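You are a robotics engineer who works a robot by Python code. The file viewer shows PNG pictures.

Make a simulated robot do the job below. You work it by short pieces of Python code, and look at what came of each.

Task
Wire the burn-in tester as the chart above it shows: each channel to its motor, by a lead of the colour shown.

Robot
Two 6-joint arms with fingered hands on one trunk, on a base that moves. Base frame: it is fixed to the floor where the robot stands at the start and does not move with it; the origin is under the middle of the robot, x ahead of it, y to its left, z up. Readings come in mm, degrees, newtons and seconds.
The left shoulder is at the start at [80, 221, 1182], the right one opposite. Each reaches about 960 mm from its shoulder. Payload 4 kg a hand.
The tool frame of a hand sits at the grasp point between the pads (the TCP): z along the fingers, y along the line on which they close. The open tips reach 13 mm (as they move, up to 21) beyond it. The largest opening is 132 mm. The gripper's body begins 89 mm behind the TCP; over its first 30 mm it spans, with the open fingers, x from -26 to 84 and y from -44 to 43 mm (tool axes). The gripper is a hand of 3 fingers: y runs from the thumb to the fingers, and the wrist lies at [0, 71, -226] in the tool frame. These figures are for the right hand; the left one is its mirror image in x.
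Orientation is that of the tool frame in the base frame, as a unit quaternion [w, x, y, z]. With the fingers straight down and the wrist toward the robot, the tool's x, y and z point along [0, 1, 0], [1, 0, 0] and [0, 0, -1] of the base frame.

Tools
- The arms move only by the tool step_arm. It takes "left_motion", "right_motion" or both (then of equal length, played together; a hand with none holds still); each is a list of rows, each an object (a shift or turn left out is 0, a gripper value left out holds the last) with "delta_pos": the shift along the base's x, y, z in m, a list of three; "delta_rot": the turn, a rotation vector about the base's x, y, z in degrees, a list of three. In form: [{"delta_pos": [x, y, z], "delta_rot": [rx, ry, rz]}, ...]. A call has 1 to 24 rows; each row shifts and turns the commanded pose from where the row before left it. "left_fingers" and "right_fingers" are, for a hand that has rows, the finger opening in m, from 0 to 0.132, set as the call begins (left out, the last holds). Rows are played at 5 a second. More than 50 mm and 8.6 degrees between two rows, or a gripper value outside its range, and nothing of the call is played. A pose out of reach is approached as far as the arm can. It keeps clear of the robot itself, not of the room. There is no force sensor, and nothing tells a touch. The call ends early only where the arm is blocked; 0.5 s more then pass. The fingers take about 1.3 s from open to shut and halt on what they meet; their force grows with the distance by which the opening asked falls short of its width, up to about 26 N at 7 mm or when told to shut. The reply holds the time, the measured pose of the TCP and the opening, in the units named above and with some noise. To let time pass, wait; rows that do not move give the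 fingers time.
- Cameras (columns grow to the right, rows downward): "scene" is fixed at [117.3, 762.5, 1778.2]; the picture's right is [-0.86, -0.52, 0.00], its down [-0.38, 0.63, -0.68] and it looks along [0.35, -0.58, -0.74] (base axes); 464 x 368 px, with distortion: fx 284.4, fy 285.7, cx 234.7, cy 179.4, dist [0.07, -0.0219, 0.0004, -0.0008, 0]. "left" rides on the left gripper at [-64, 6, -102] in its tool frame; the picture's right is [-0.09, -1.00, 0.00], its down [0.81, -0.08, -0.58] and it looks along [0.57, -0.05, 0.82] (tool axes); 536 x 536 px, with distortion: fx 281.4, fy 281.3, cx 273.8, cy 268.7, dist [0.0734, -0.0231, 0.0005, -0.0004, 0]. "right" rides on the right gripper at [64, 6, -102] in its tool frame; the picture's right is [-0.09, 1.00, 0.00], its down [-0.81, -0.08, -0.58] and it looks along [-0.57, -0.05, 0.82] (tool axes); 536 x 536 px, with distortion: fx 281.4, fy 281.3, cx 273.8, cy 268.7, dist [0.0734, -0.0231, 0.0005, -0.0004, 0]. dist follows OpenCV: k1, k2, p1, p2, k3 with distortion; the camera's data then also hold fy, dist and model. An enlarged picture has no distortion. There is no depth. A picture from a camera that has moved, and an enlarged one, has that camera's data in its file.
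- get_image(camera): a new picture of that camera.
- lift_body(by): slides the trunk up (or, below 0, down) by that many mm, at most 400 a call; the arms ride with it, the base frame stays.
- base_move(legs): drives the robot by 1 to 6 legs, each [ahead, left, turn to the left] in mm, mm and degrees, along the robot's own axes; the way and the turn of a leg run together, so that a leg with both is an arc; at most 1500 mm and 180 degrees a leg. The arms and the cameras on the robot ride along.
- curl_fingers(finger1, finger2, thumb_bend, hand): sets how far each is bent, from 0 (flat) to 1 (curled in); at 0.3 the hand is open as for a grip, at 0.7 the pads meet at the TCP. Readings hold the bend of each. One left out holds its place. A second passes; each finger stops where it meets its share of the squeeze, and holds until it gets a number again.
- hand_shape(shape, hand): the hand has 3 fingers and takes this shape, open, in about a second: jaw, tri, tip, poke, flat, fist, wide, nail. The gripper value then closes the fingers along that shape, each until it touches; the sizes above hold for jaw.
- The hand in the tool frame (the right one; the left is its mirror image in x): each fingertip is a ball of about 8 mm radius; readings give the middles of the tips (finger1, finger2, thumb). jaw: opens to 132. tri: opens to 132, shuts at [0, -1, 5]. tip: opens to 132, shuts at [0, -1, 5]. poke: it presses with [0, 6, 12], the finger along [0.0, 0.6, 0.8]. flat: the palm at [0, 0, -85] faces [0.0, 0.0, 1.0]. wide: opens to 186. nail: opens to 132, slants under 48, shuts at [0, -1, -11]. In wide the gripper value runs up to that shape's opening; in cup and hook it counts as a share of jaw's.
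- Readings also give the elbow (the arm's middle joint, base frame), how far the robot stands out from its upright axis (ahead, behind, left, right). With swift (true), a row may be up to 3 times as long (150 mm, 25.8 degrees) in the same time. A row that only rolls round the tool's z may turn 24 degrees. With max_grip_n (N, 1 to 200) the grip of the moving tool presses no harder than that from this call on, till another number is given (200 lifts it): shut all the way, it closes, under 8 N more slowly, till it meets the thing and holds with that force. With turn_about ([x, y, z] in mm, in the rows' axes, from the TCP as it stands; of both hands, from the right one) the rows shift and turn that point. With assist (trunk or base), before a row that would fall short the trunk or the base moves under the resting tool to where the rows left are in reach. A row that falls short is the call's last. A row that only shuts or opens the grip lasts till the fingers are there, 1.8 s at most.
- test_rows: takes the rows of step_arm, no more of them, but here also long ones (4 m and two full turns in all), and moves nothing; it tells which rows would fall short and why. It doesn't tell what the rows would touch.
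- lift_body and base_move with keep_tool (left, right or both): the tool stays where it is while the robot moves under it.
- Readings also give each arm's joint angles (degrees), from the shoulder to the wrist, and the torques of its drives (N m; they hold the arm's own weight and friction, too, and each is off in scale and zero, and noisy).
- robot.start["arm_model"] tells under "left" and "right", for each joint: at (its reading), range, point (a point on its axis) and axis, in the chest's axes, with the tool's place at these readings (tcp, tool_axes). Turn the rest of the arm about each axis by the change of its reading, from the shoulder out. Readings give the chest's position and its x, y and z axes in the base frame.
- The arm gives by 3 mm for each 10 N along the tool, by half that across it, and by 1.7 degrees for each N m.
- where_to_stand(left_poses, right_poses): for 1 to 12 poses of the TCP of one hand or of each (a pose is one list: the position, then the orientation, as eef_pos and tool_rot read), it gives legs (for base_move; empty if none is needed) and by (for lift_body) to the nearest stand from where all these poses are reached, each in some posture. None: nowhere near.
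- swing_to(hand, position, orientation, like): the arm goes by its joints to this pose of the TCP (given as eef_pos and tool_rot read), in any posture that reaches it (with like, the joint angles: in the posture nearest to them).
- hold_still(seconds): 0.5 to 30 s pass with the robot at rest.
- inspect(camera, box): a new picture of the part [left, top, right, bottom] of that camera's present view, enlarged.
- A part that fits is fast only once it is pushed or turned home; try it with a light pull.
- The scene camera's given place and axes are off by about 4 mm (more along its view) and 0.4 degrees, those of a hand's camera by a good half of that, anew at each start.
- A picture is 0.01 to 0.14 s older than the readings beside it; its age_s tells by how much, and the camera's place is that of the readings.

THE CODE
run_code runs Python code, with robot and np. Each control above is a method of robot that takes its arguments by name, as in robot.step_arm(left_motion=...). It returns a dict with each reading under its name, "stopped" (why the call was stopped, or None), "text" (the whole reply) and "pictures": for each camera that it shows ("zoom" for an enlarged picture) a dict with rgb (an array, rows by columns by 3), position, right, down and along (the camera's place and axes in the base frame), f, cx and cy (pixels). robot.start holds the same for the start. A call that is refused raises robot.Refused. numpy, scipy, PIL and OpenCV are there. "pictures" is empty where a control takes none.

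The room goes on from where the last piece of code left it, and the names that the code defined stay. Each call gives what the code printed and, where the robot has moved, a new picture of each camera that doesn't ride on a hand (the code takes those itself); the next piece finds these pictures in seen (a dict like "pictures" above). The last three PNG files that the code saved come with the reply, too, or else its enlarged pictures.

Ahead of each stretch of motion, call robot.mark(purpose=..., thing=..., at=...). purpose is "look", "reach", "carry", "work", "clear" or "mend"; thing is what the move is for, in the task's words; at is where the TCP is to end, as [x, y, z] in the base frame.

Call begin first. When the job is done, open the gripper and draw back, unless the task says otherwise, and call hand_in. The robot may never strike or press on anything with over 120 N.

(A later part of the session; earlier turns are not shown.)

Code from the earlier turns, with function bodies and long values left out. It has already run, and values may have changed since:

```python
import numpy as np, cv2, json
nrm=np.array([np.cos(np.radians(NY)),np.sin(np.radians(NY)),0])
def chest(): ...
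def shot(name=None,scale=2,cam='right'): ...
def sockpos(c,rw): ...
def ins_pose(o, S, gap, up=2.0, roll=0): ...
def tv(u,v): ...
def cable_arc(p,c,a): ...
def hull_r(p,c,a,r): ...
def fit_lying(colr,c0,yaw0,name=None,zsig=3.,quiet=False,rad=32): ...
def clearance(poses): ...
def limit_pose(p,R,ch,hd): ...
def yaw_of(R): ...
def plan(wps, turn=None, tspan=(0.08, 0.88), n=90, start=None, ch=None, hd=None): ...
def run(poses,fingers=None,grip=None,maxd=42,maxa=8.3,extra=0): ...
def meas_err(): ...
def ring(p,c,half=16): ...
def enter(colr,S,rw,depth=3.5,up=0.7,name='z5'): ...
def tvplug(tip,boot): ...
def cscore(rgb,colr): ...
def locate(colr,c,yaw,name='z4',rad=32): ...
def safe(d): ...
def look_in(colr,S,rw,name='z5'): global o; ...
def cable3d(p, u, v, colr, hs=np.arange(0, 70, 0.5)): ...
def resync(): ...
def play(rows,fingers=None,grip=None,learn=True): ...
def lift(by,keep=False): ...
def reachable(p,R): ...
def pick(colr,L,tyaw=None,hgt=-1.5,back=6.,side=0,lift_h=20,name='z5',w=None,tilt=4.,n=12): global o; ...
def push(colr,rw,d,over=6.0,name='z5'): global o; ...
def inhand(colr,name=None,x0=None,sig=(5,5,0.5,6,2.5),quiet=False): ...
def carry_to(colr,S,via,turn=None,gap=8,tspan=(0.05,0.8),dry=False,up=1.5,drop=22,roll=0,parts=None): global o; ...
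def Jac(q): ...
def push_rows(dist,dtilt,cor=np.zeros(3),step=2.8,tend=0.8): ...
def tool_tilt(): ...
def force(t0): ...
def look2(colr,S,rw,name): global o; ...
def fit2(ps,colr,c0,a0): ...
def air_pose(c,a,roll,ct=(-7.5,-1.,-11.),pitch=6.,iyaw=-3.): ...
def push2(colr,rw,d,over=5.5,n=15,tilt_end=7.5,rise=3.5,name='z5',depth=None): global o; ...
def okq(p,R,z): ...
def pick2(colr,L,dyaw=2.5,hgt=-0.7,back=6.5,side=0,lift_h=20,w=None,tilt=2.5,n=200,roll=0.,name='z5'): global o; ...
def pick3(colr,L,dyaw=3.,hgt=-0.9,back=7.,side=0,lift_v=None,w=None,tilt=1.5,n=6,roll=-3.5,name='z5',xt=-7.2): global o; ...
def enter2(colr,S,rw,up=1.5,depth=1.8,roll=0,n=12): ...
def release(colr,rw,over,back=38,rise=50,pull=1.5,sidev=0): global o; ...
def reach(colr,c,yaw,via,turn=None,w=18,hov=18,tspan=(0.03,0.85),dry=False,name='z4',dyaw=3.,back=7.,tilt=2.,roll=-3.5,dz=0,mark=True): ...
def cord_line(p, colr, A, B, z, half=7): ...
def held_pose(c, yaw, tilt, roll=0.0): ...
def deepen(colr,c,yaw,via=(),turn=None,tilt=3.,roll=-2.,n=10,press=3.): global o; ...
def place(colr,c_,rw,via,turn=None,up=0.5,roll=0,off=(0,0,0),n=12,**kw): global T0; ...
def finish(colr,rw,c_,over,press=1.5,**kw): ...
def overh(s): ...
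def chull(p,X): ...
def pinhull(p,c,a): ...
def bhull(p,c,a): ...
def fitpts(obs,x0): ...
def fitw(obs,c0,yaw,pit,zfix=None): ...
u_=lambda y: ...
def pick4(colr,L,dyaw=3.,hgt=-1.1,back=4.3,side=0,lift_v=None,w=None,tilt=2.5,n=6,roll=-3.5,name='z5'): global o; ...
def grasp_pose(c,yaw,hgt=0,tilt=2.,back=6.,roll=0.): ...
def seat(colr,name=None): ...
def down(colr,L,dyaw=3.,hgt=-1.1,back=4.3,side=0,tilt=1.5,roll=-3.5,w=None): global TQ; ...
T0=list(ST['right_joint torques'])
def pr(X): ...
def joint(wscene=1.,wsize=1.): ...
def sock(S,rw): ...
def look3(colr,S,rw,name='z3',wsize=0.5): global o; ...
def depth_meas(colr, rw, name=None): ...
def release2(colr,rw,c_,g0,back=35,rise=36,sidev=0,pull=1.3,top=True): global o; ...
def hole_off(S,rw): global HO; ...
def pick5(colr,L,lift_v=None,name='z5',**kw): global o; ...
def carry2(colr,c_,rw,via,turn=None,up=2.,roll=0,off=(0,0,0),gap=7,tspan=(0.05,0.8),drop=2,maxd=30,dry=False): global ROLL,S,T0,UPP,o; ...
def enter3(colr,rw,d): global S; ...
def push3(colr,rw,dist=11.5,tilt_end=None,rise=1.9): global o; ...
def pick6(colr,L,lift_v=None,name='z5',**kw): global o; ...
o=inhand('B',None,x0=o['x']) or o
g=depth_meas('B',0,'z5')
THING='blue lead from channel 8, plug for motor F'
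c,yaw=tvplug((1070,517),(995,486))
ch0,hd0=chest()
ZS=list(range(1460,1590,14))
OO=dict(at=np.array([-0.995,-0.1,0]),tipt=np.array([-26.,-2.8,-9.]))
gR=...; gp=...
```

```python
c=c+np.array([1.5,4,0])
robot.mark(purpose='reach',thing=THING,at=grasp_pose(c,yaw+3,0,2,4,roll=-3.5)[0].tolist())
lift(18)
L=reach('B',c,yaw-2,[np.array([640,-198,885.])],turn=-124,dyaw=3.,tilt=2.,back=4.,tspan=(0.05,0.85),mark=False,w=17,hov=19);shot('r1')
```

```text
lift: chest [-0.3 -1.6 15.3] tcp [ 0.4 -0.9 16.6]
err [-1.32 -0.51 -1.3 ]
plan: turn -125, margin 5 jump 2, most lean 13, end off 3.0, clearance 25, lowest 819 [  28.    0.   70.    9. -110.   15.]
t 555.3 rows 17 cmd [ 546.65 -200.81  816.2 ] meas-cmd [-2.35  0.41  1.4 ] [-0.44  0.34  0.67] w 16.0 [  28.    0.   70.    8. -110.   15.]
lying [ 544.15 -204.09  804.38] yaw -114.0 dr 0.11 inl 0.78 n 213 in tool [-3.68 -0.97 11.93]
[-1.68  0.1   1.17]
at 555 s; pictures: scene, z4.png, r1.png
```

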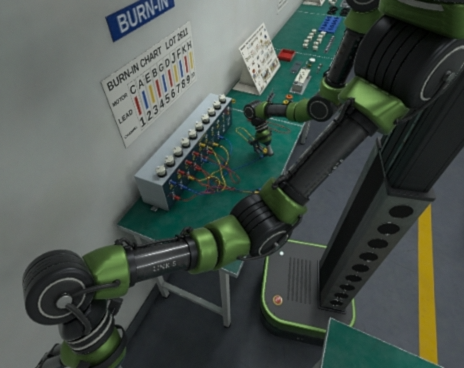

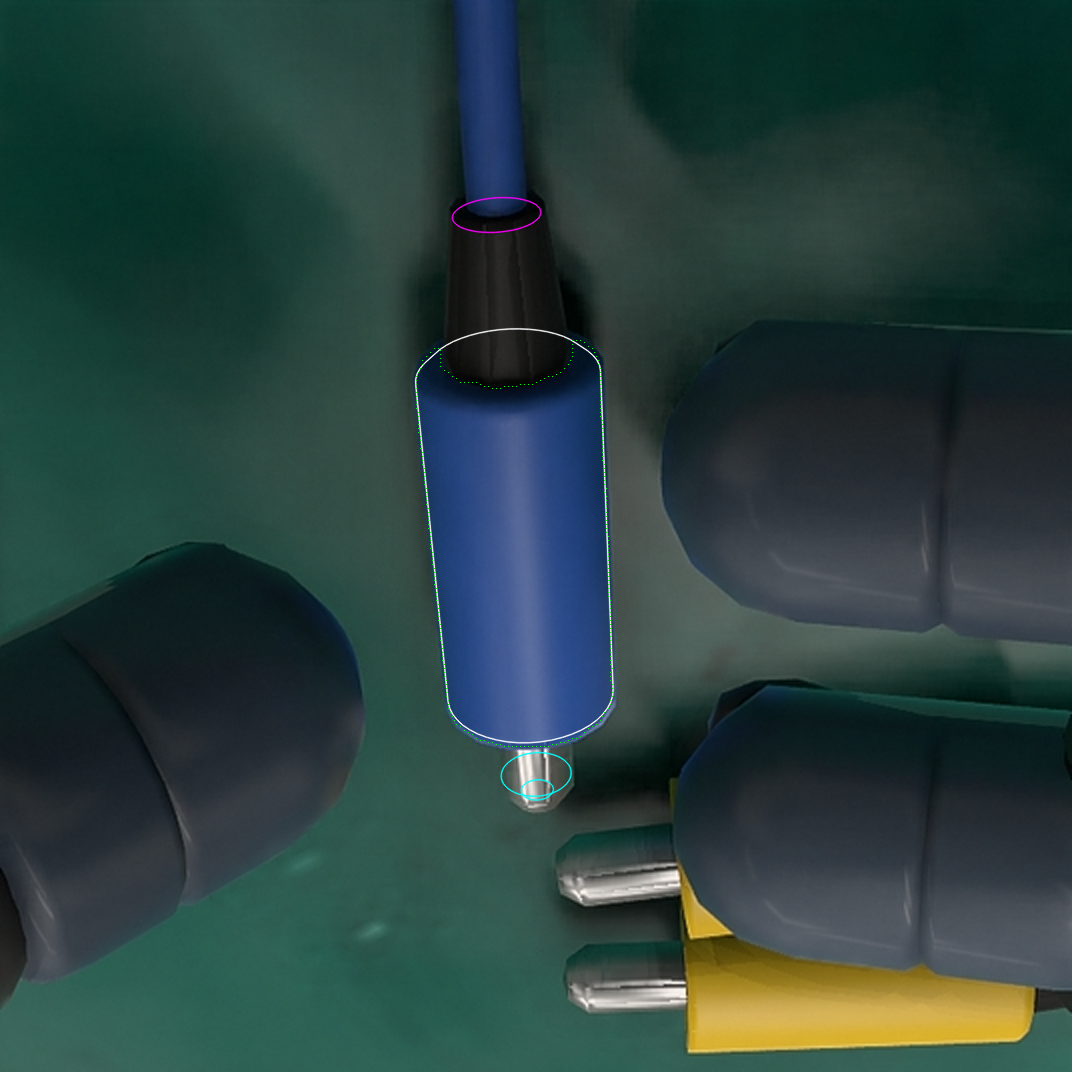

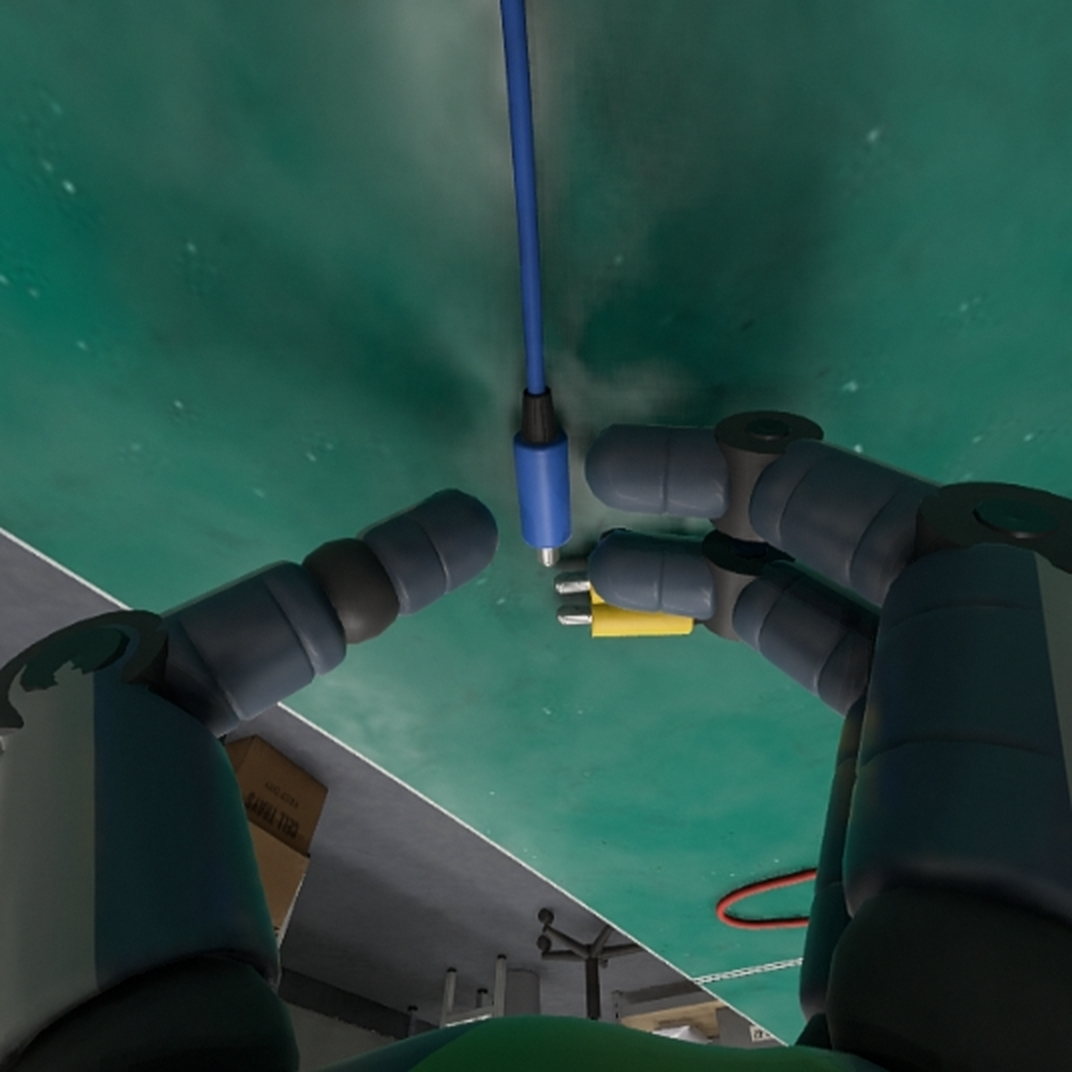

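```python
pick6('B',L,back=3.8,tilt=2.,hgt=-1.4);
```

```text
shift [-0.5 -0.1  0. ] err [-0.9   0.25  0.32]
down: z 798.4 [-0.98 -0.2   2.57]
force fwd 1.7 along -1.1 up -4.8, moment about left 0.48
t 557.8 w 7.9 [[11.8, 12.1, -12.3], [-11.4, 10.8, -10.4], [0.1, -11.9, -12.9]] meas-cmd [-1.45  0.43  1.9 ]
seat: thumb 487.7 finger 621.5 gap 133.8 | front 903.2 junction 497.7 length 405.4 w 7.9
seat: thumb 512.4 finger 610.3 gap 97.9 | front 913.8 junction 497.7 length 416.1 w 7.3
in hand [-3.56 -0.42 -9.15 -7.78 -0.59] tip [-25.36  -3.39  -9.38] inl 0.76 n 114
at 559 s; pictures: scene, z3.png, z5.png
```

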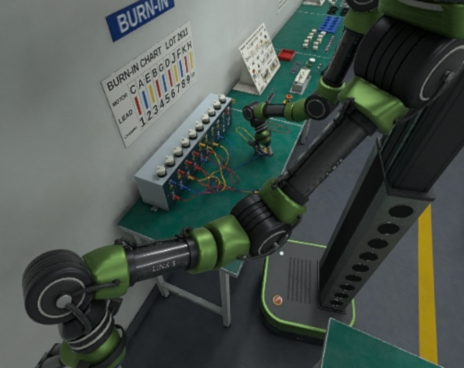

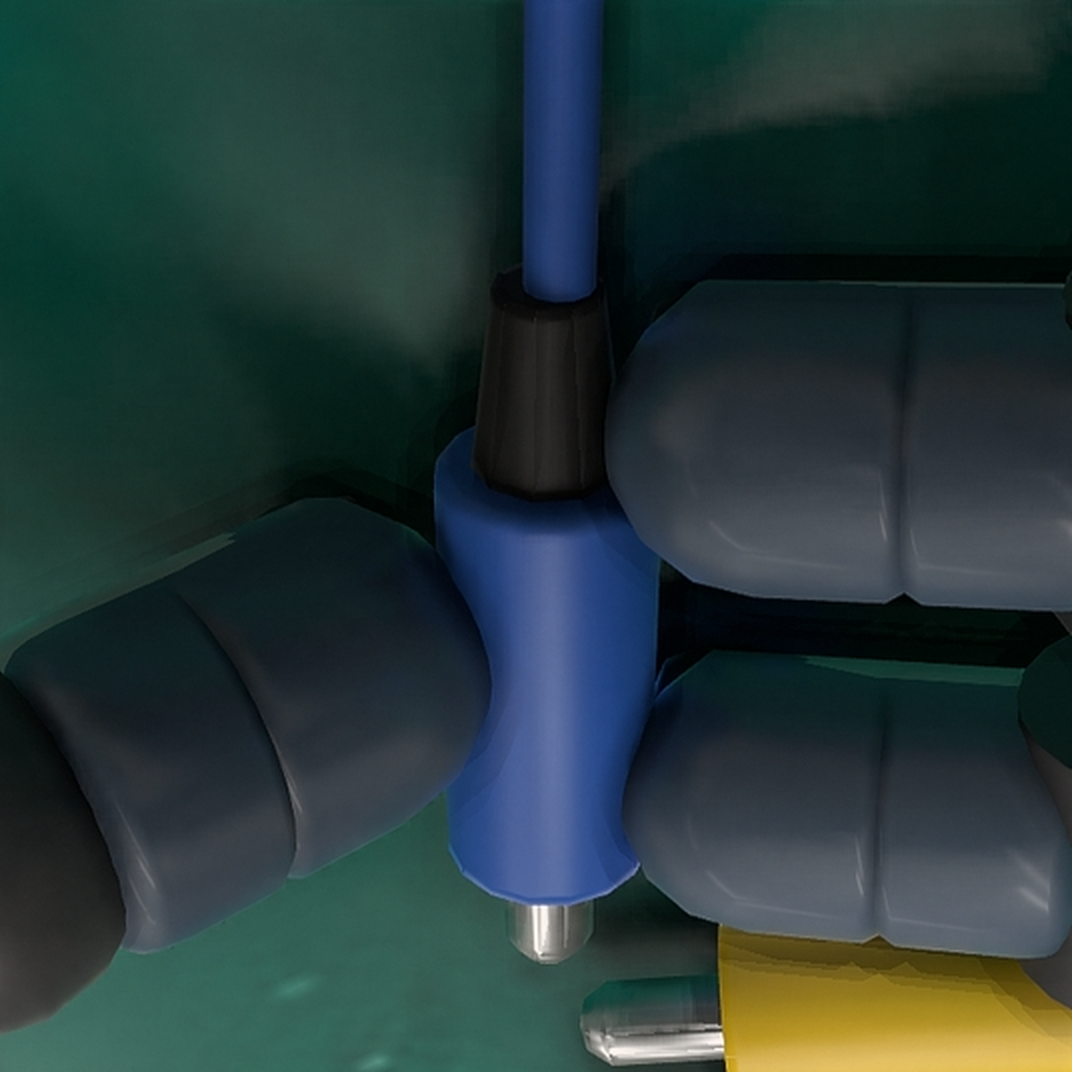

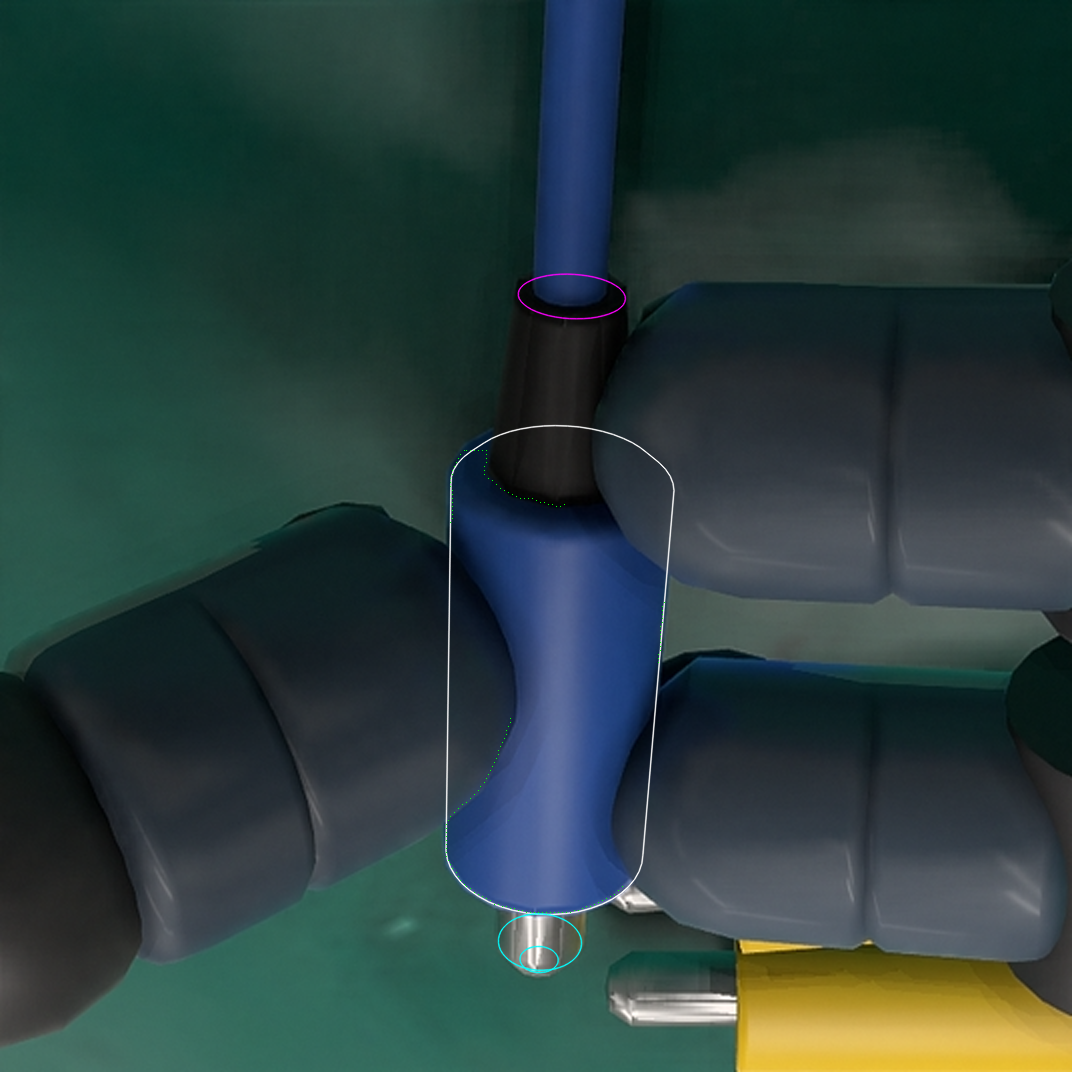

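```python
d=carry2('B',6,1,[np.array([570,-185,865.]),np.array([655,-98,930.])],turn=126,up=2.,roll=-1,off=(1.0,-0.5,-0.5),drop=3,tspan=(0.05,0.85));shot('r1')
```

```text
plan: turn 126, margin 5 jump 2, most lean 13, end off 0.0, clearance 11, lowest 811 [ -2.  16.  69. -41. -90. -80.]
t 563.6 rows 21 [743.09 -63.42 925.9 ] err [-0.78  0.35 -1.  ] [ -2.  16.  69. -41. -89. -81.]
seat: thumb 516.0 finger 598.7 gap 82.7 | front 904.7 junction 500.8 length 403.8 w 6.8
hole offset [-0.22 -0.5 ] r 3.37 ring 9.29 True
hand [-3.27 -0.66 -9.03 -6.95  1.62] | socket by size fwd 0.40 n 517 | tip rel socket: fwd -7.64 along -0.54 up -0.49 axis yaw/pitch 8.4 -0.2
at 564 s; pictures: scene, z2.png, r1.png
```

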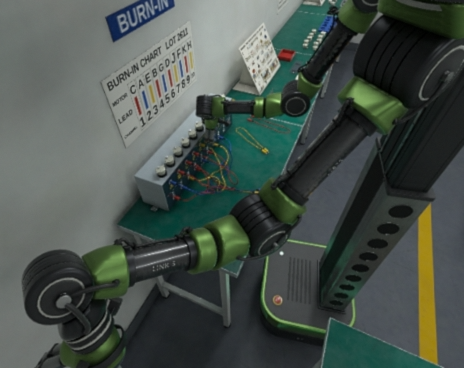

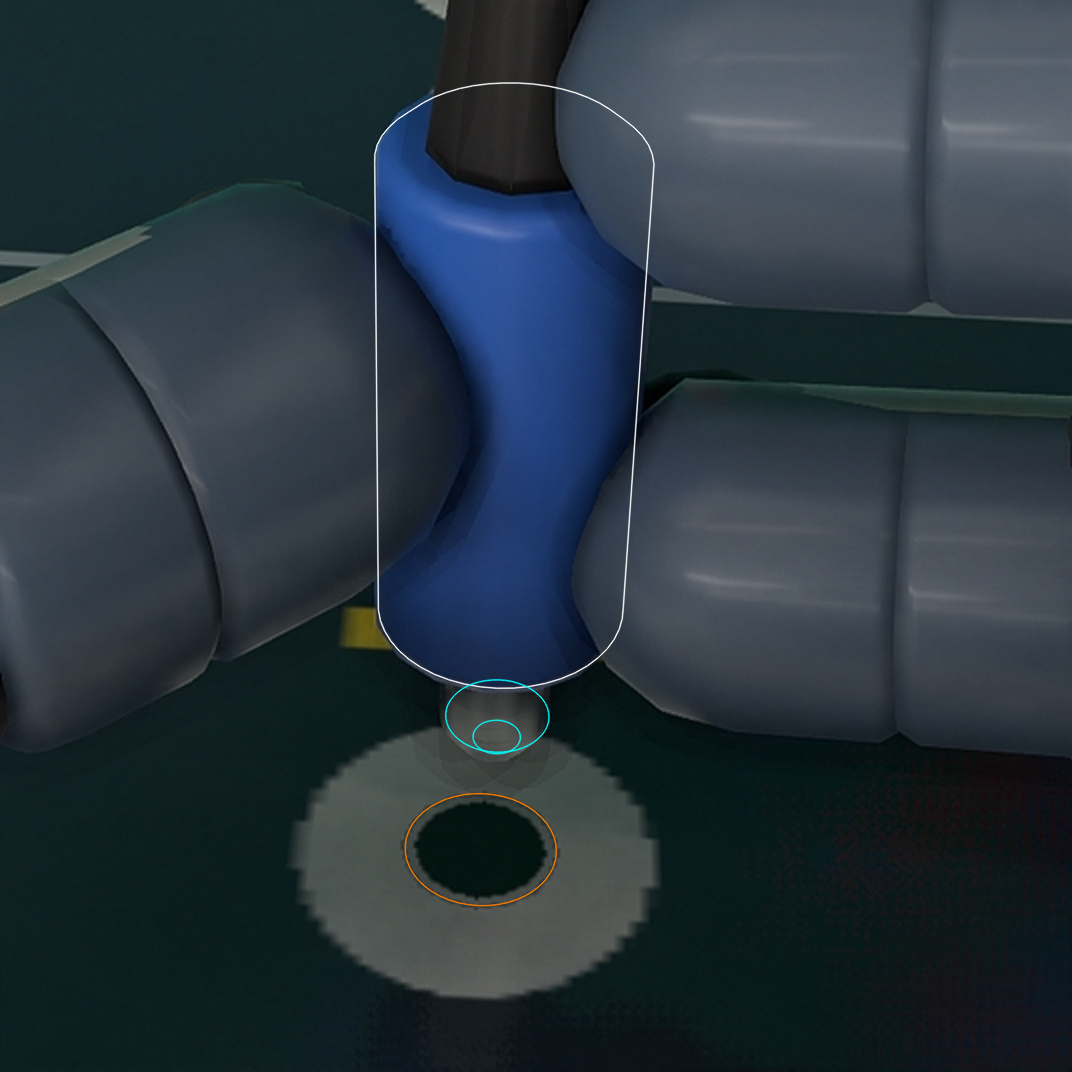

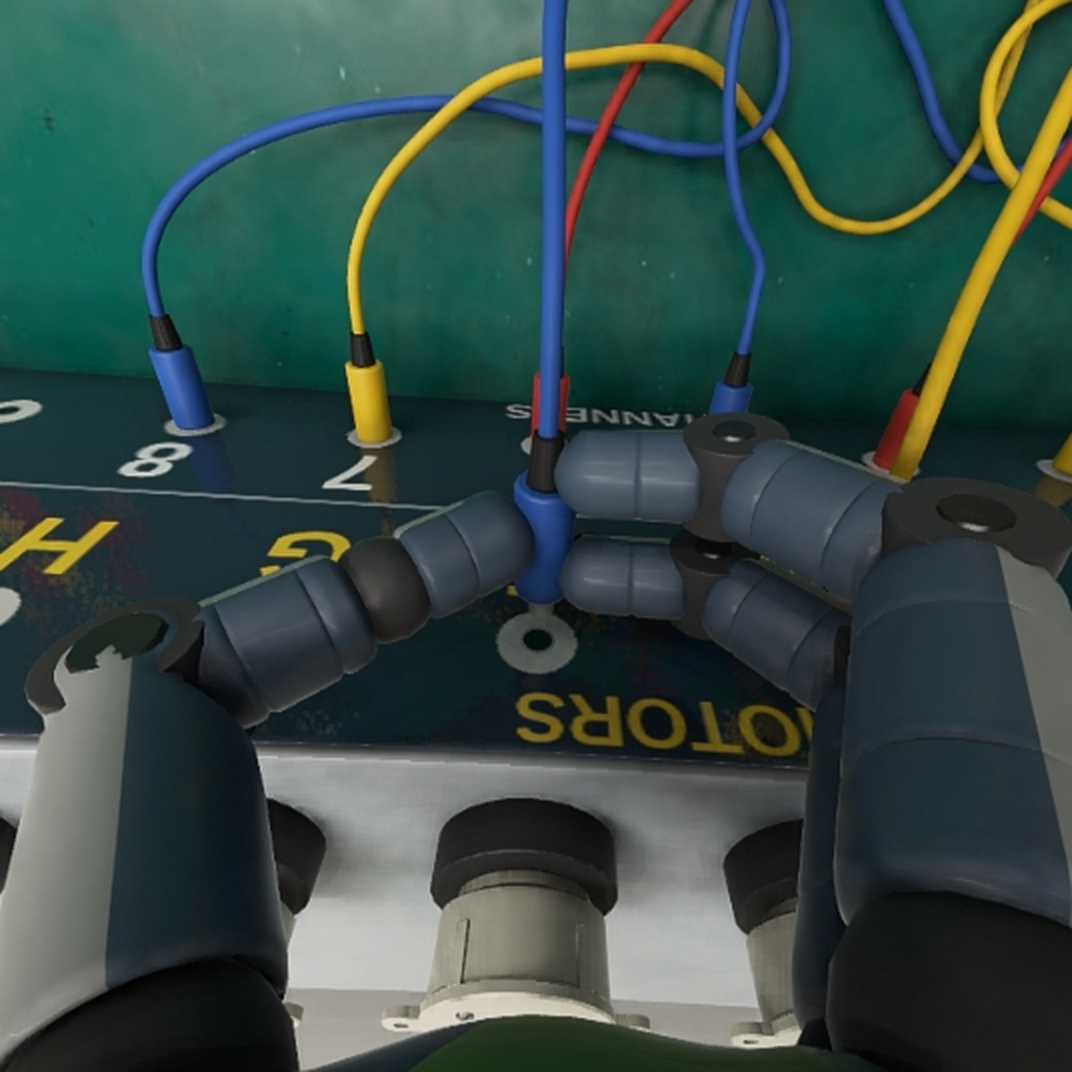

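```python
s=enter3('B',1,d)
```

```text
hand [-3.19 -0.63 -9.11 -7.01  1.9 ] | socket by size fwd -0.09 n 403 | tip rel socket: fwd -2.05 along -0.40 up 0.30 axis yaw/pitch 7.5 1.7
seat: thumb 517.2 finger 599.9 gap 82.7 | front 911.5 junction 498.1 length 413.4 w 6.7
force fwd 4.6 along -1.6 up -3.5, moment about left 0.34
at 566 s; pictures: scene, z3.png, z4.png
```

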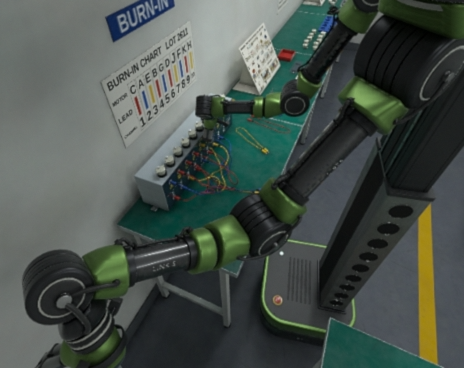

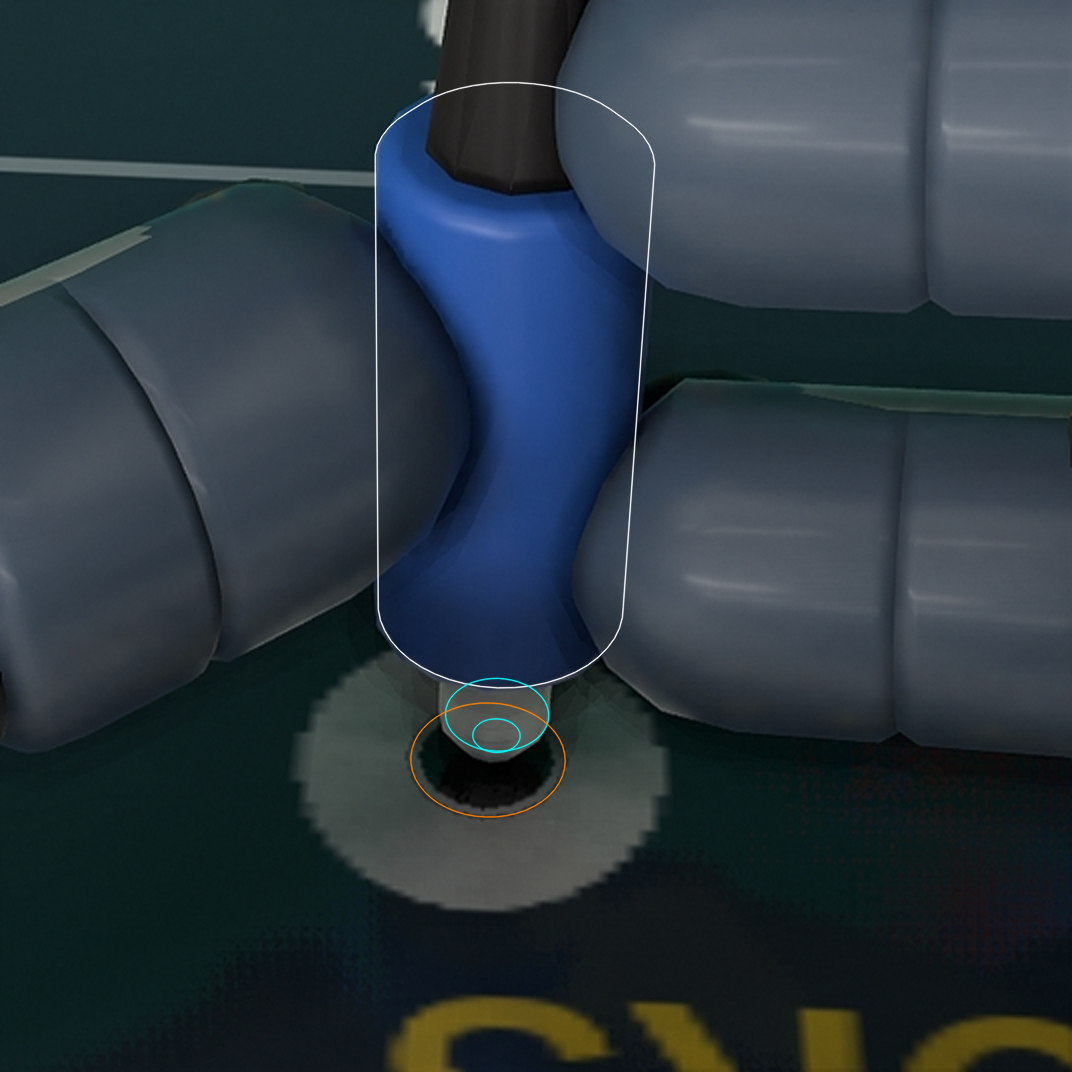

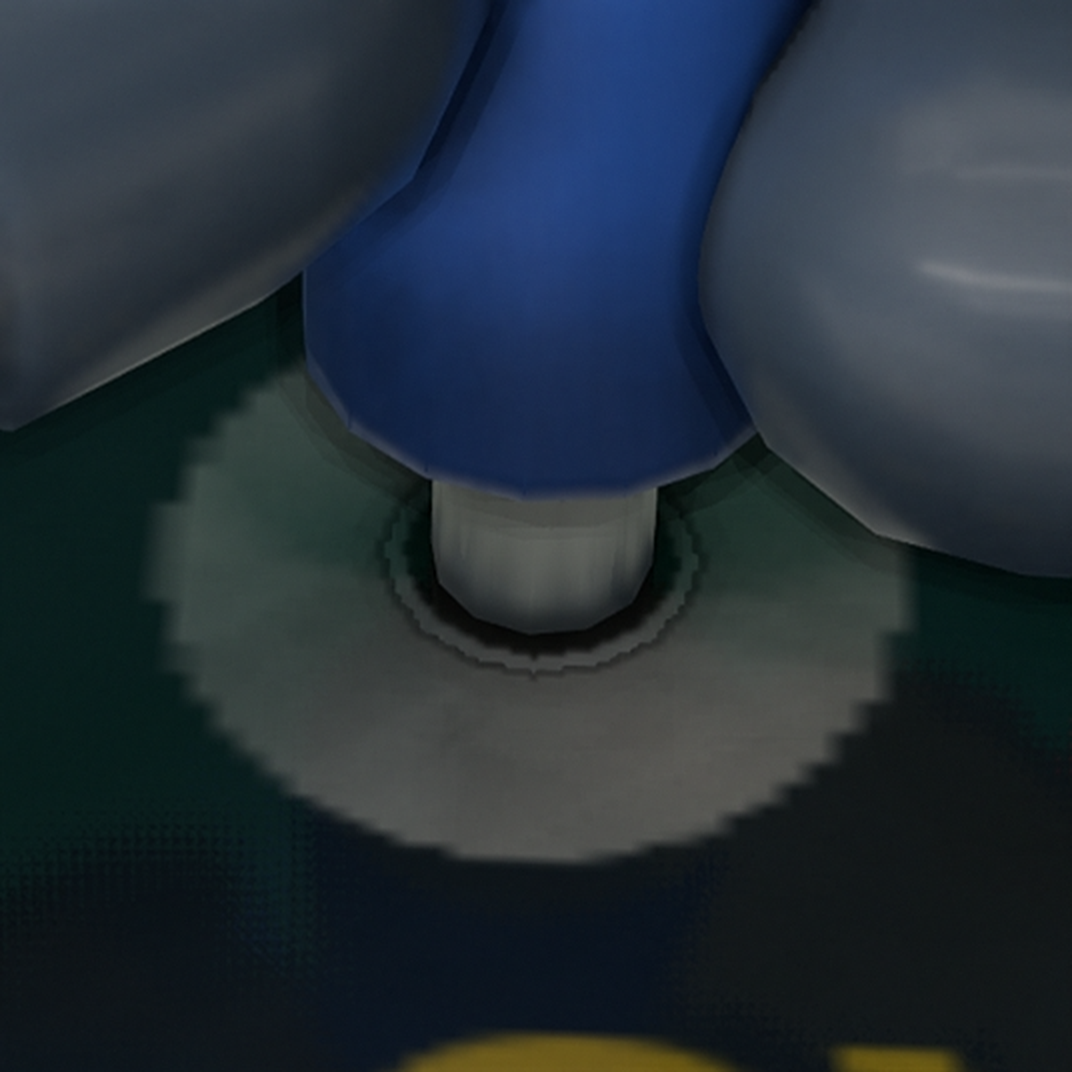

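```python
print(tool_tilt());g=push3('B',1,dist=13)
```

```text
3.6173496934708376
lag 7.5
force fwd 15.3 along -1.5 up -0.6, moment about left 0.67
seat: thumb 518.7 finger 596.0 gap 77.3 | front 892.9 junction 498.2 length 394.7 w 6.7
in hand [-2.76 -0.45 -8.89 -6.42  3.72] tip [-24.57  -2.9   -7.47] inl 0.72 n 116
gap 0.55 (edge -0.15, contrast 5.04)
at 567 s; pictures: scene, z5.png
```

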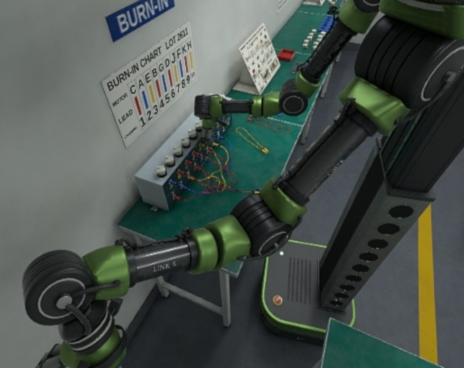

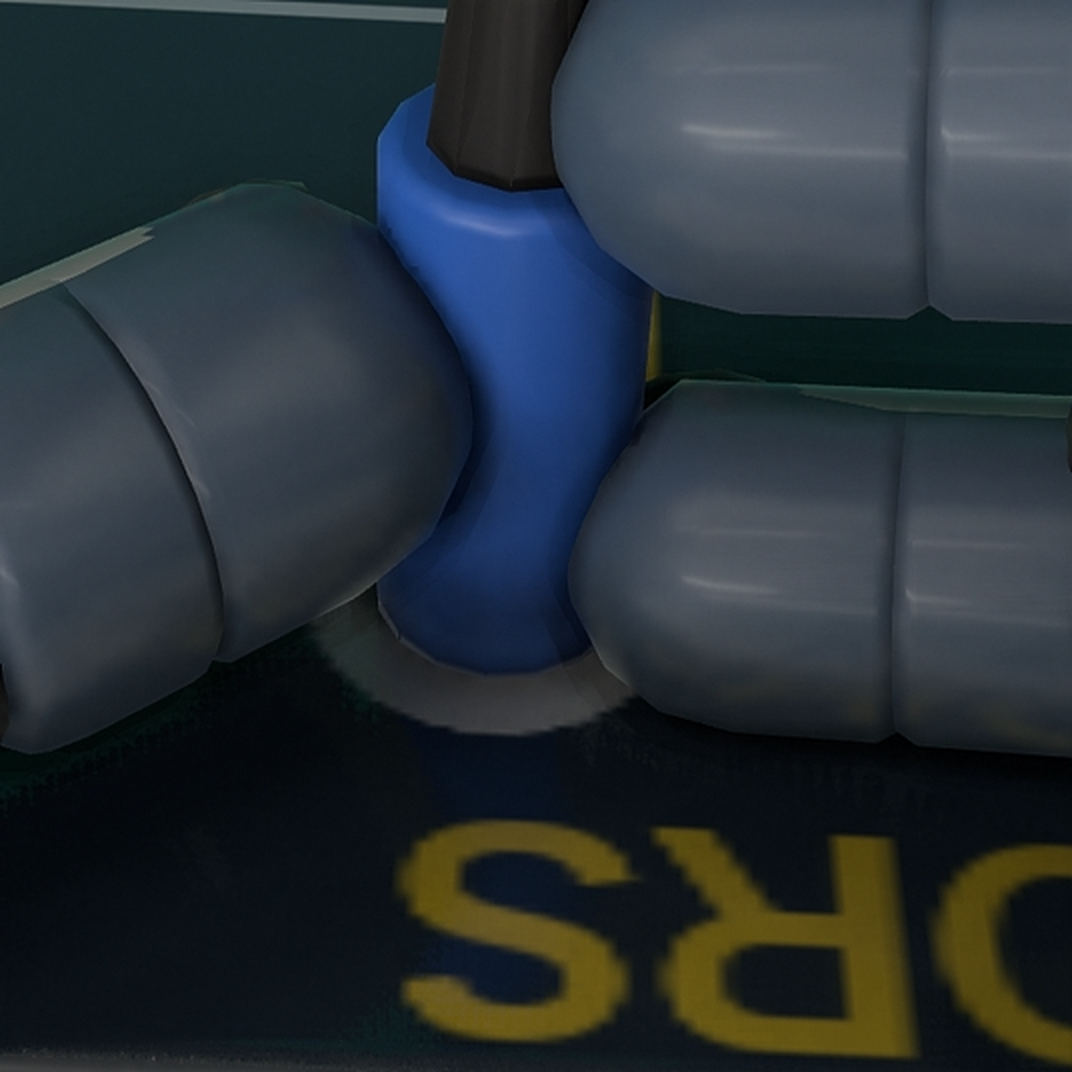

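```python
release2('B',1,6,g,back=40,rise=38,sidev=0,pull=1.0);shot('r1')
```

```text
force fwd -7.6 along -1.2 up 3.9, moment about left -1.08
gap 0.45 (edge 0.10, contrast 5.27)
t 570.5 cmd [718.66 -66.83 965.28] meas-cmd [-1.66  0.43  0.32] [-0.33 -0.61  0.86] w 20.9
at 571 s; pictures: scene, z5.png, top.png, r1.png
```

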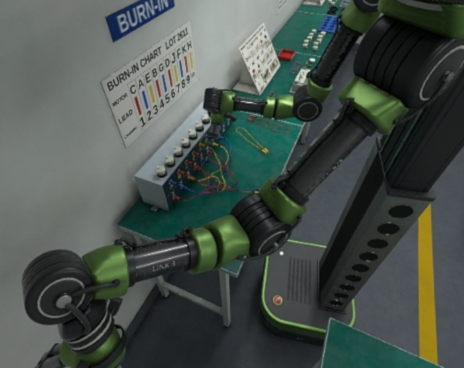

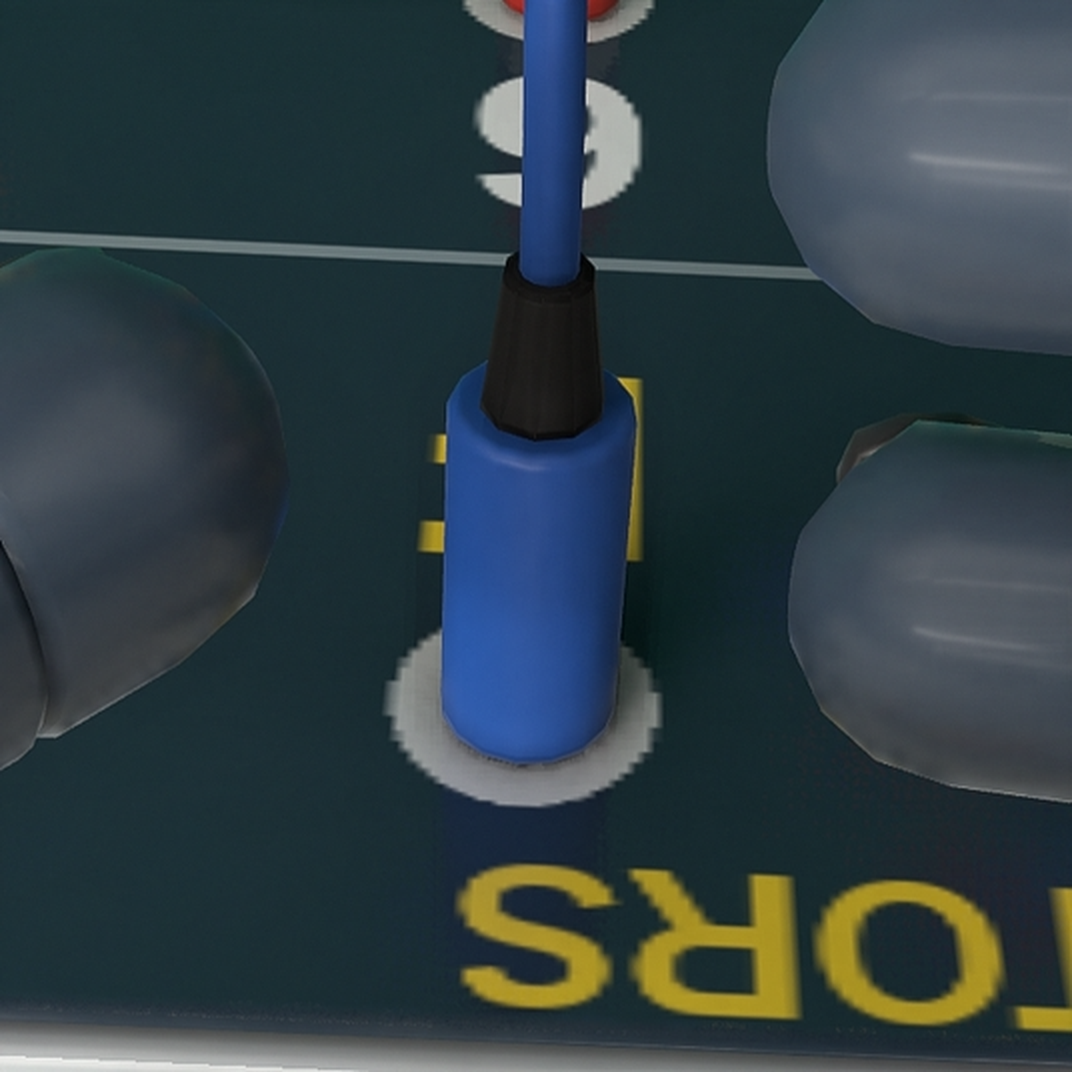

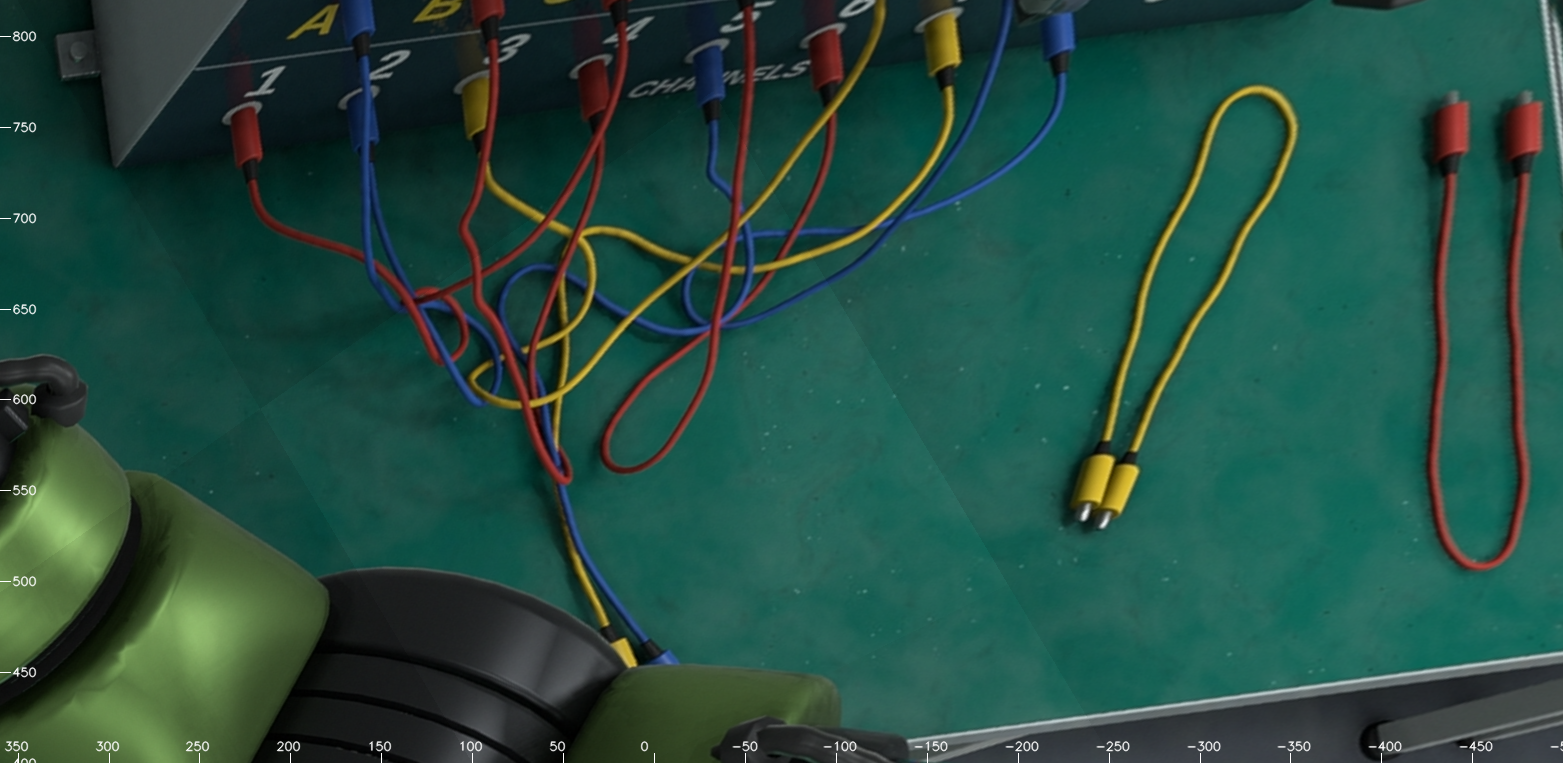

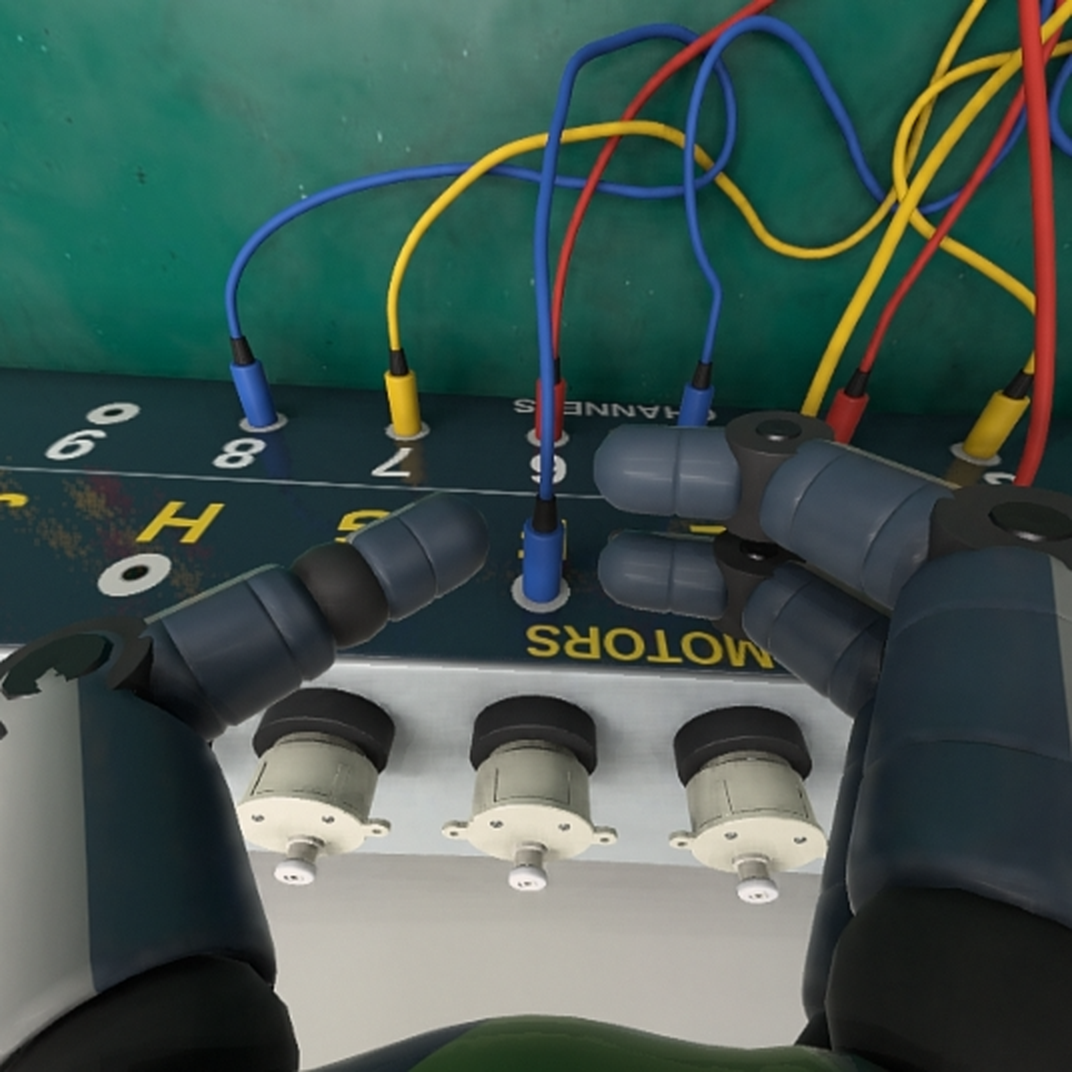

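```python
THING='blue lead from channel 5, plug for motor G'
c,yaw=tvplug((697,706),(648,641));print(c,yaw)
cy_,yy_=tvplug((636,702),(607,627));print(cy_,yy_)
c=c+np.array([0,3,0]);cy_=cy_+np.array([0,3,0])
L=reach('B',c,yaw,[np.array([610,-60,955.]),np.array([480,-35,890.])],turn=-155,dyaw=3.,tilt=2.,back=-14.,tspan=(0.05,0.85),w=17,hov=20);shot('r1')
LY=locate('Y',cy_,yy_,'z3')
```

```text
[449.18 -10.18 805.5 ] -142.9893267663969
[454.06  17.99 805.5 ] -158.86017519134236
plan: turn -154, margin 5 jump 3, most lean 24, end off 0.0, clearance 28, lowest 819 [ -4. -15.  84.  41. -87.  66.]
t 575.7 rows 22 cmd [438.1 -16.2 817.2] meas-cmd [-1.2 -1.4  0.3] [-0.08  0.35  0.47] w 17.1 [ -4. -15.  84.  41. -87.  66.]
lying [449.43  -6.04 804.57] yaw -142.4 dr -0.06 inl 0.84 n 231 in tool [15.65  0.28 12.1 ]
[-1.35 -1.14  0.93]
lying [454.96  21.85 804.6 ] yaw -157.9 dr 0.23 inl 0.81 n 268 in tool [ 37.84 -17.51  12.39]
at 576 s; pictures: scene, z4.png, r1.png, z3.png
```

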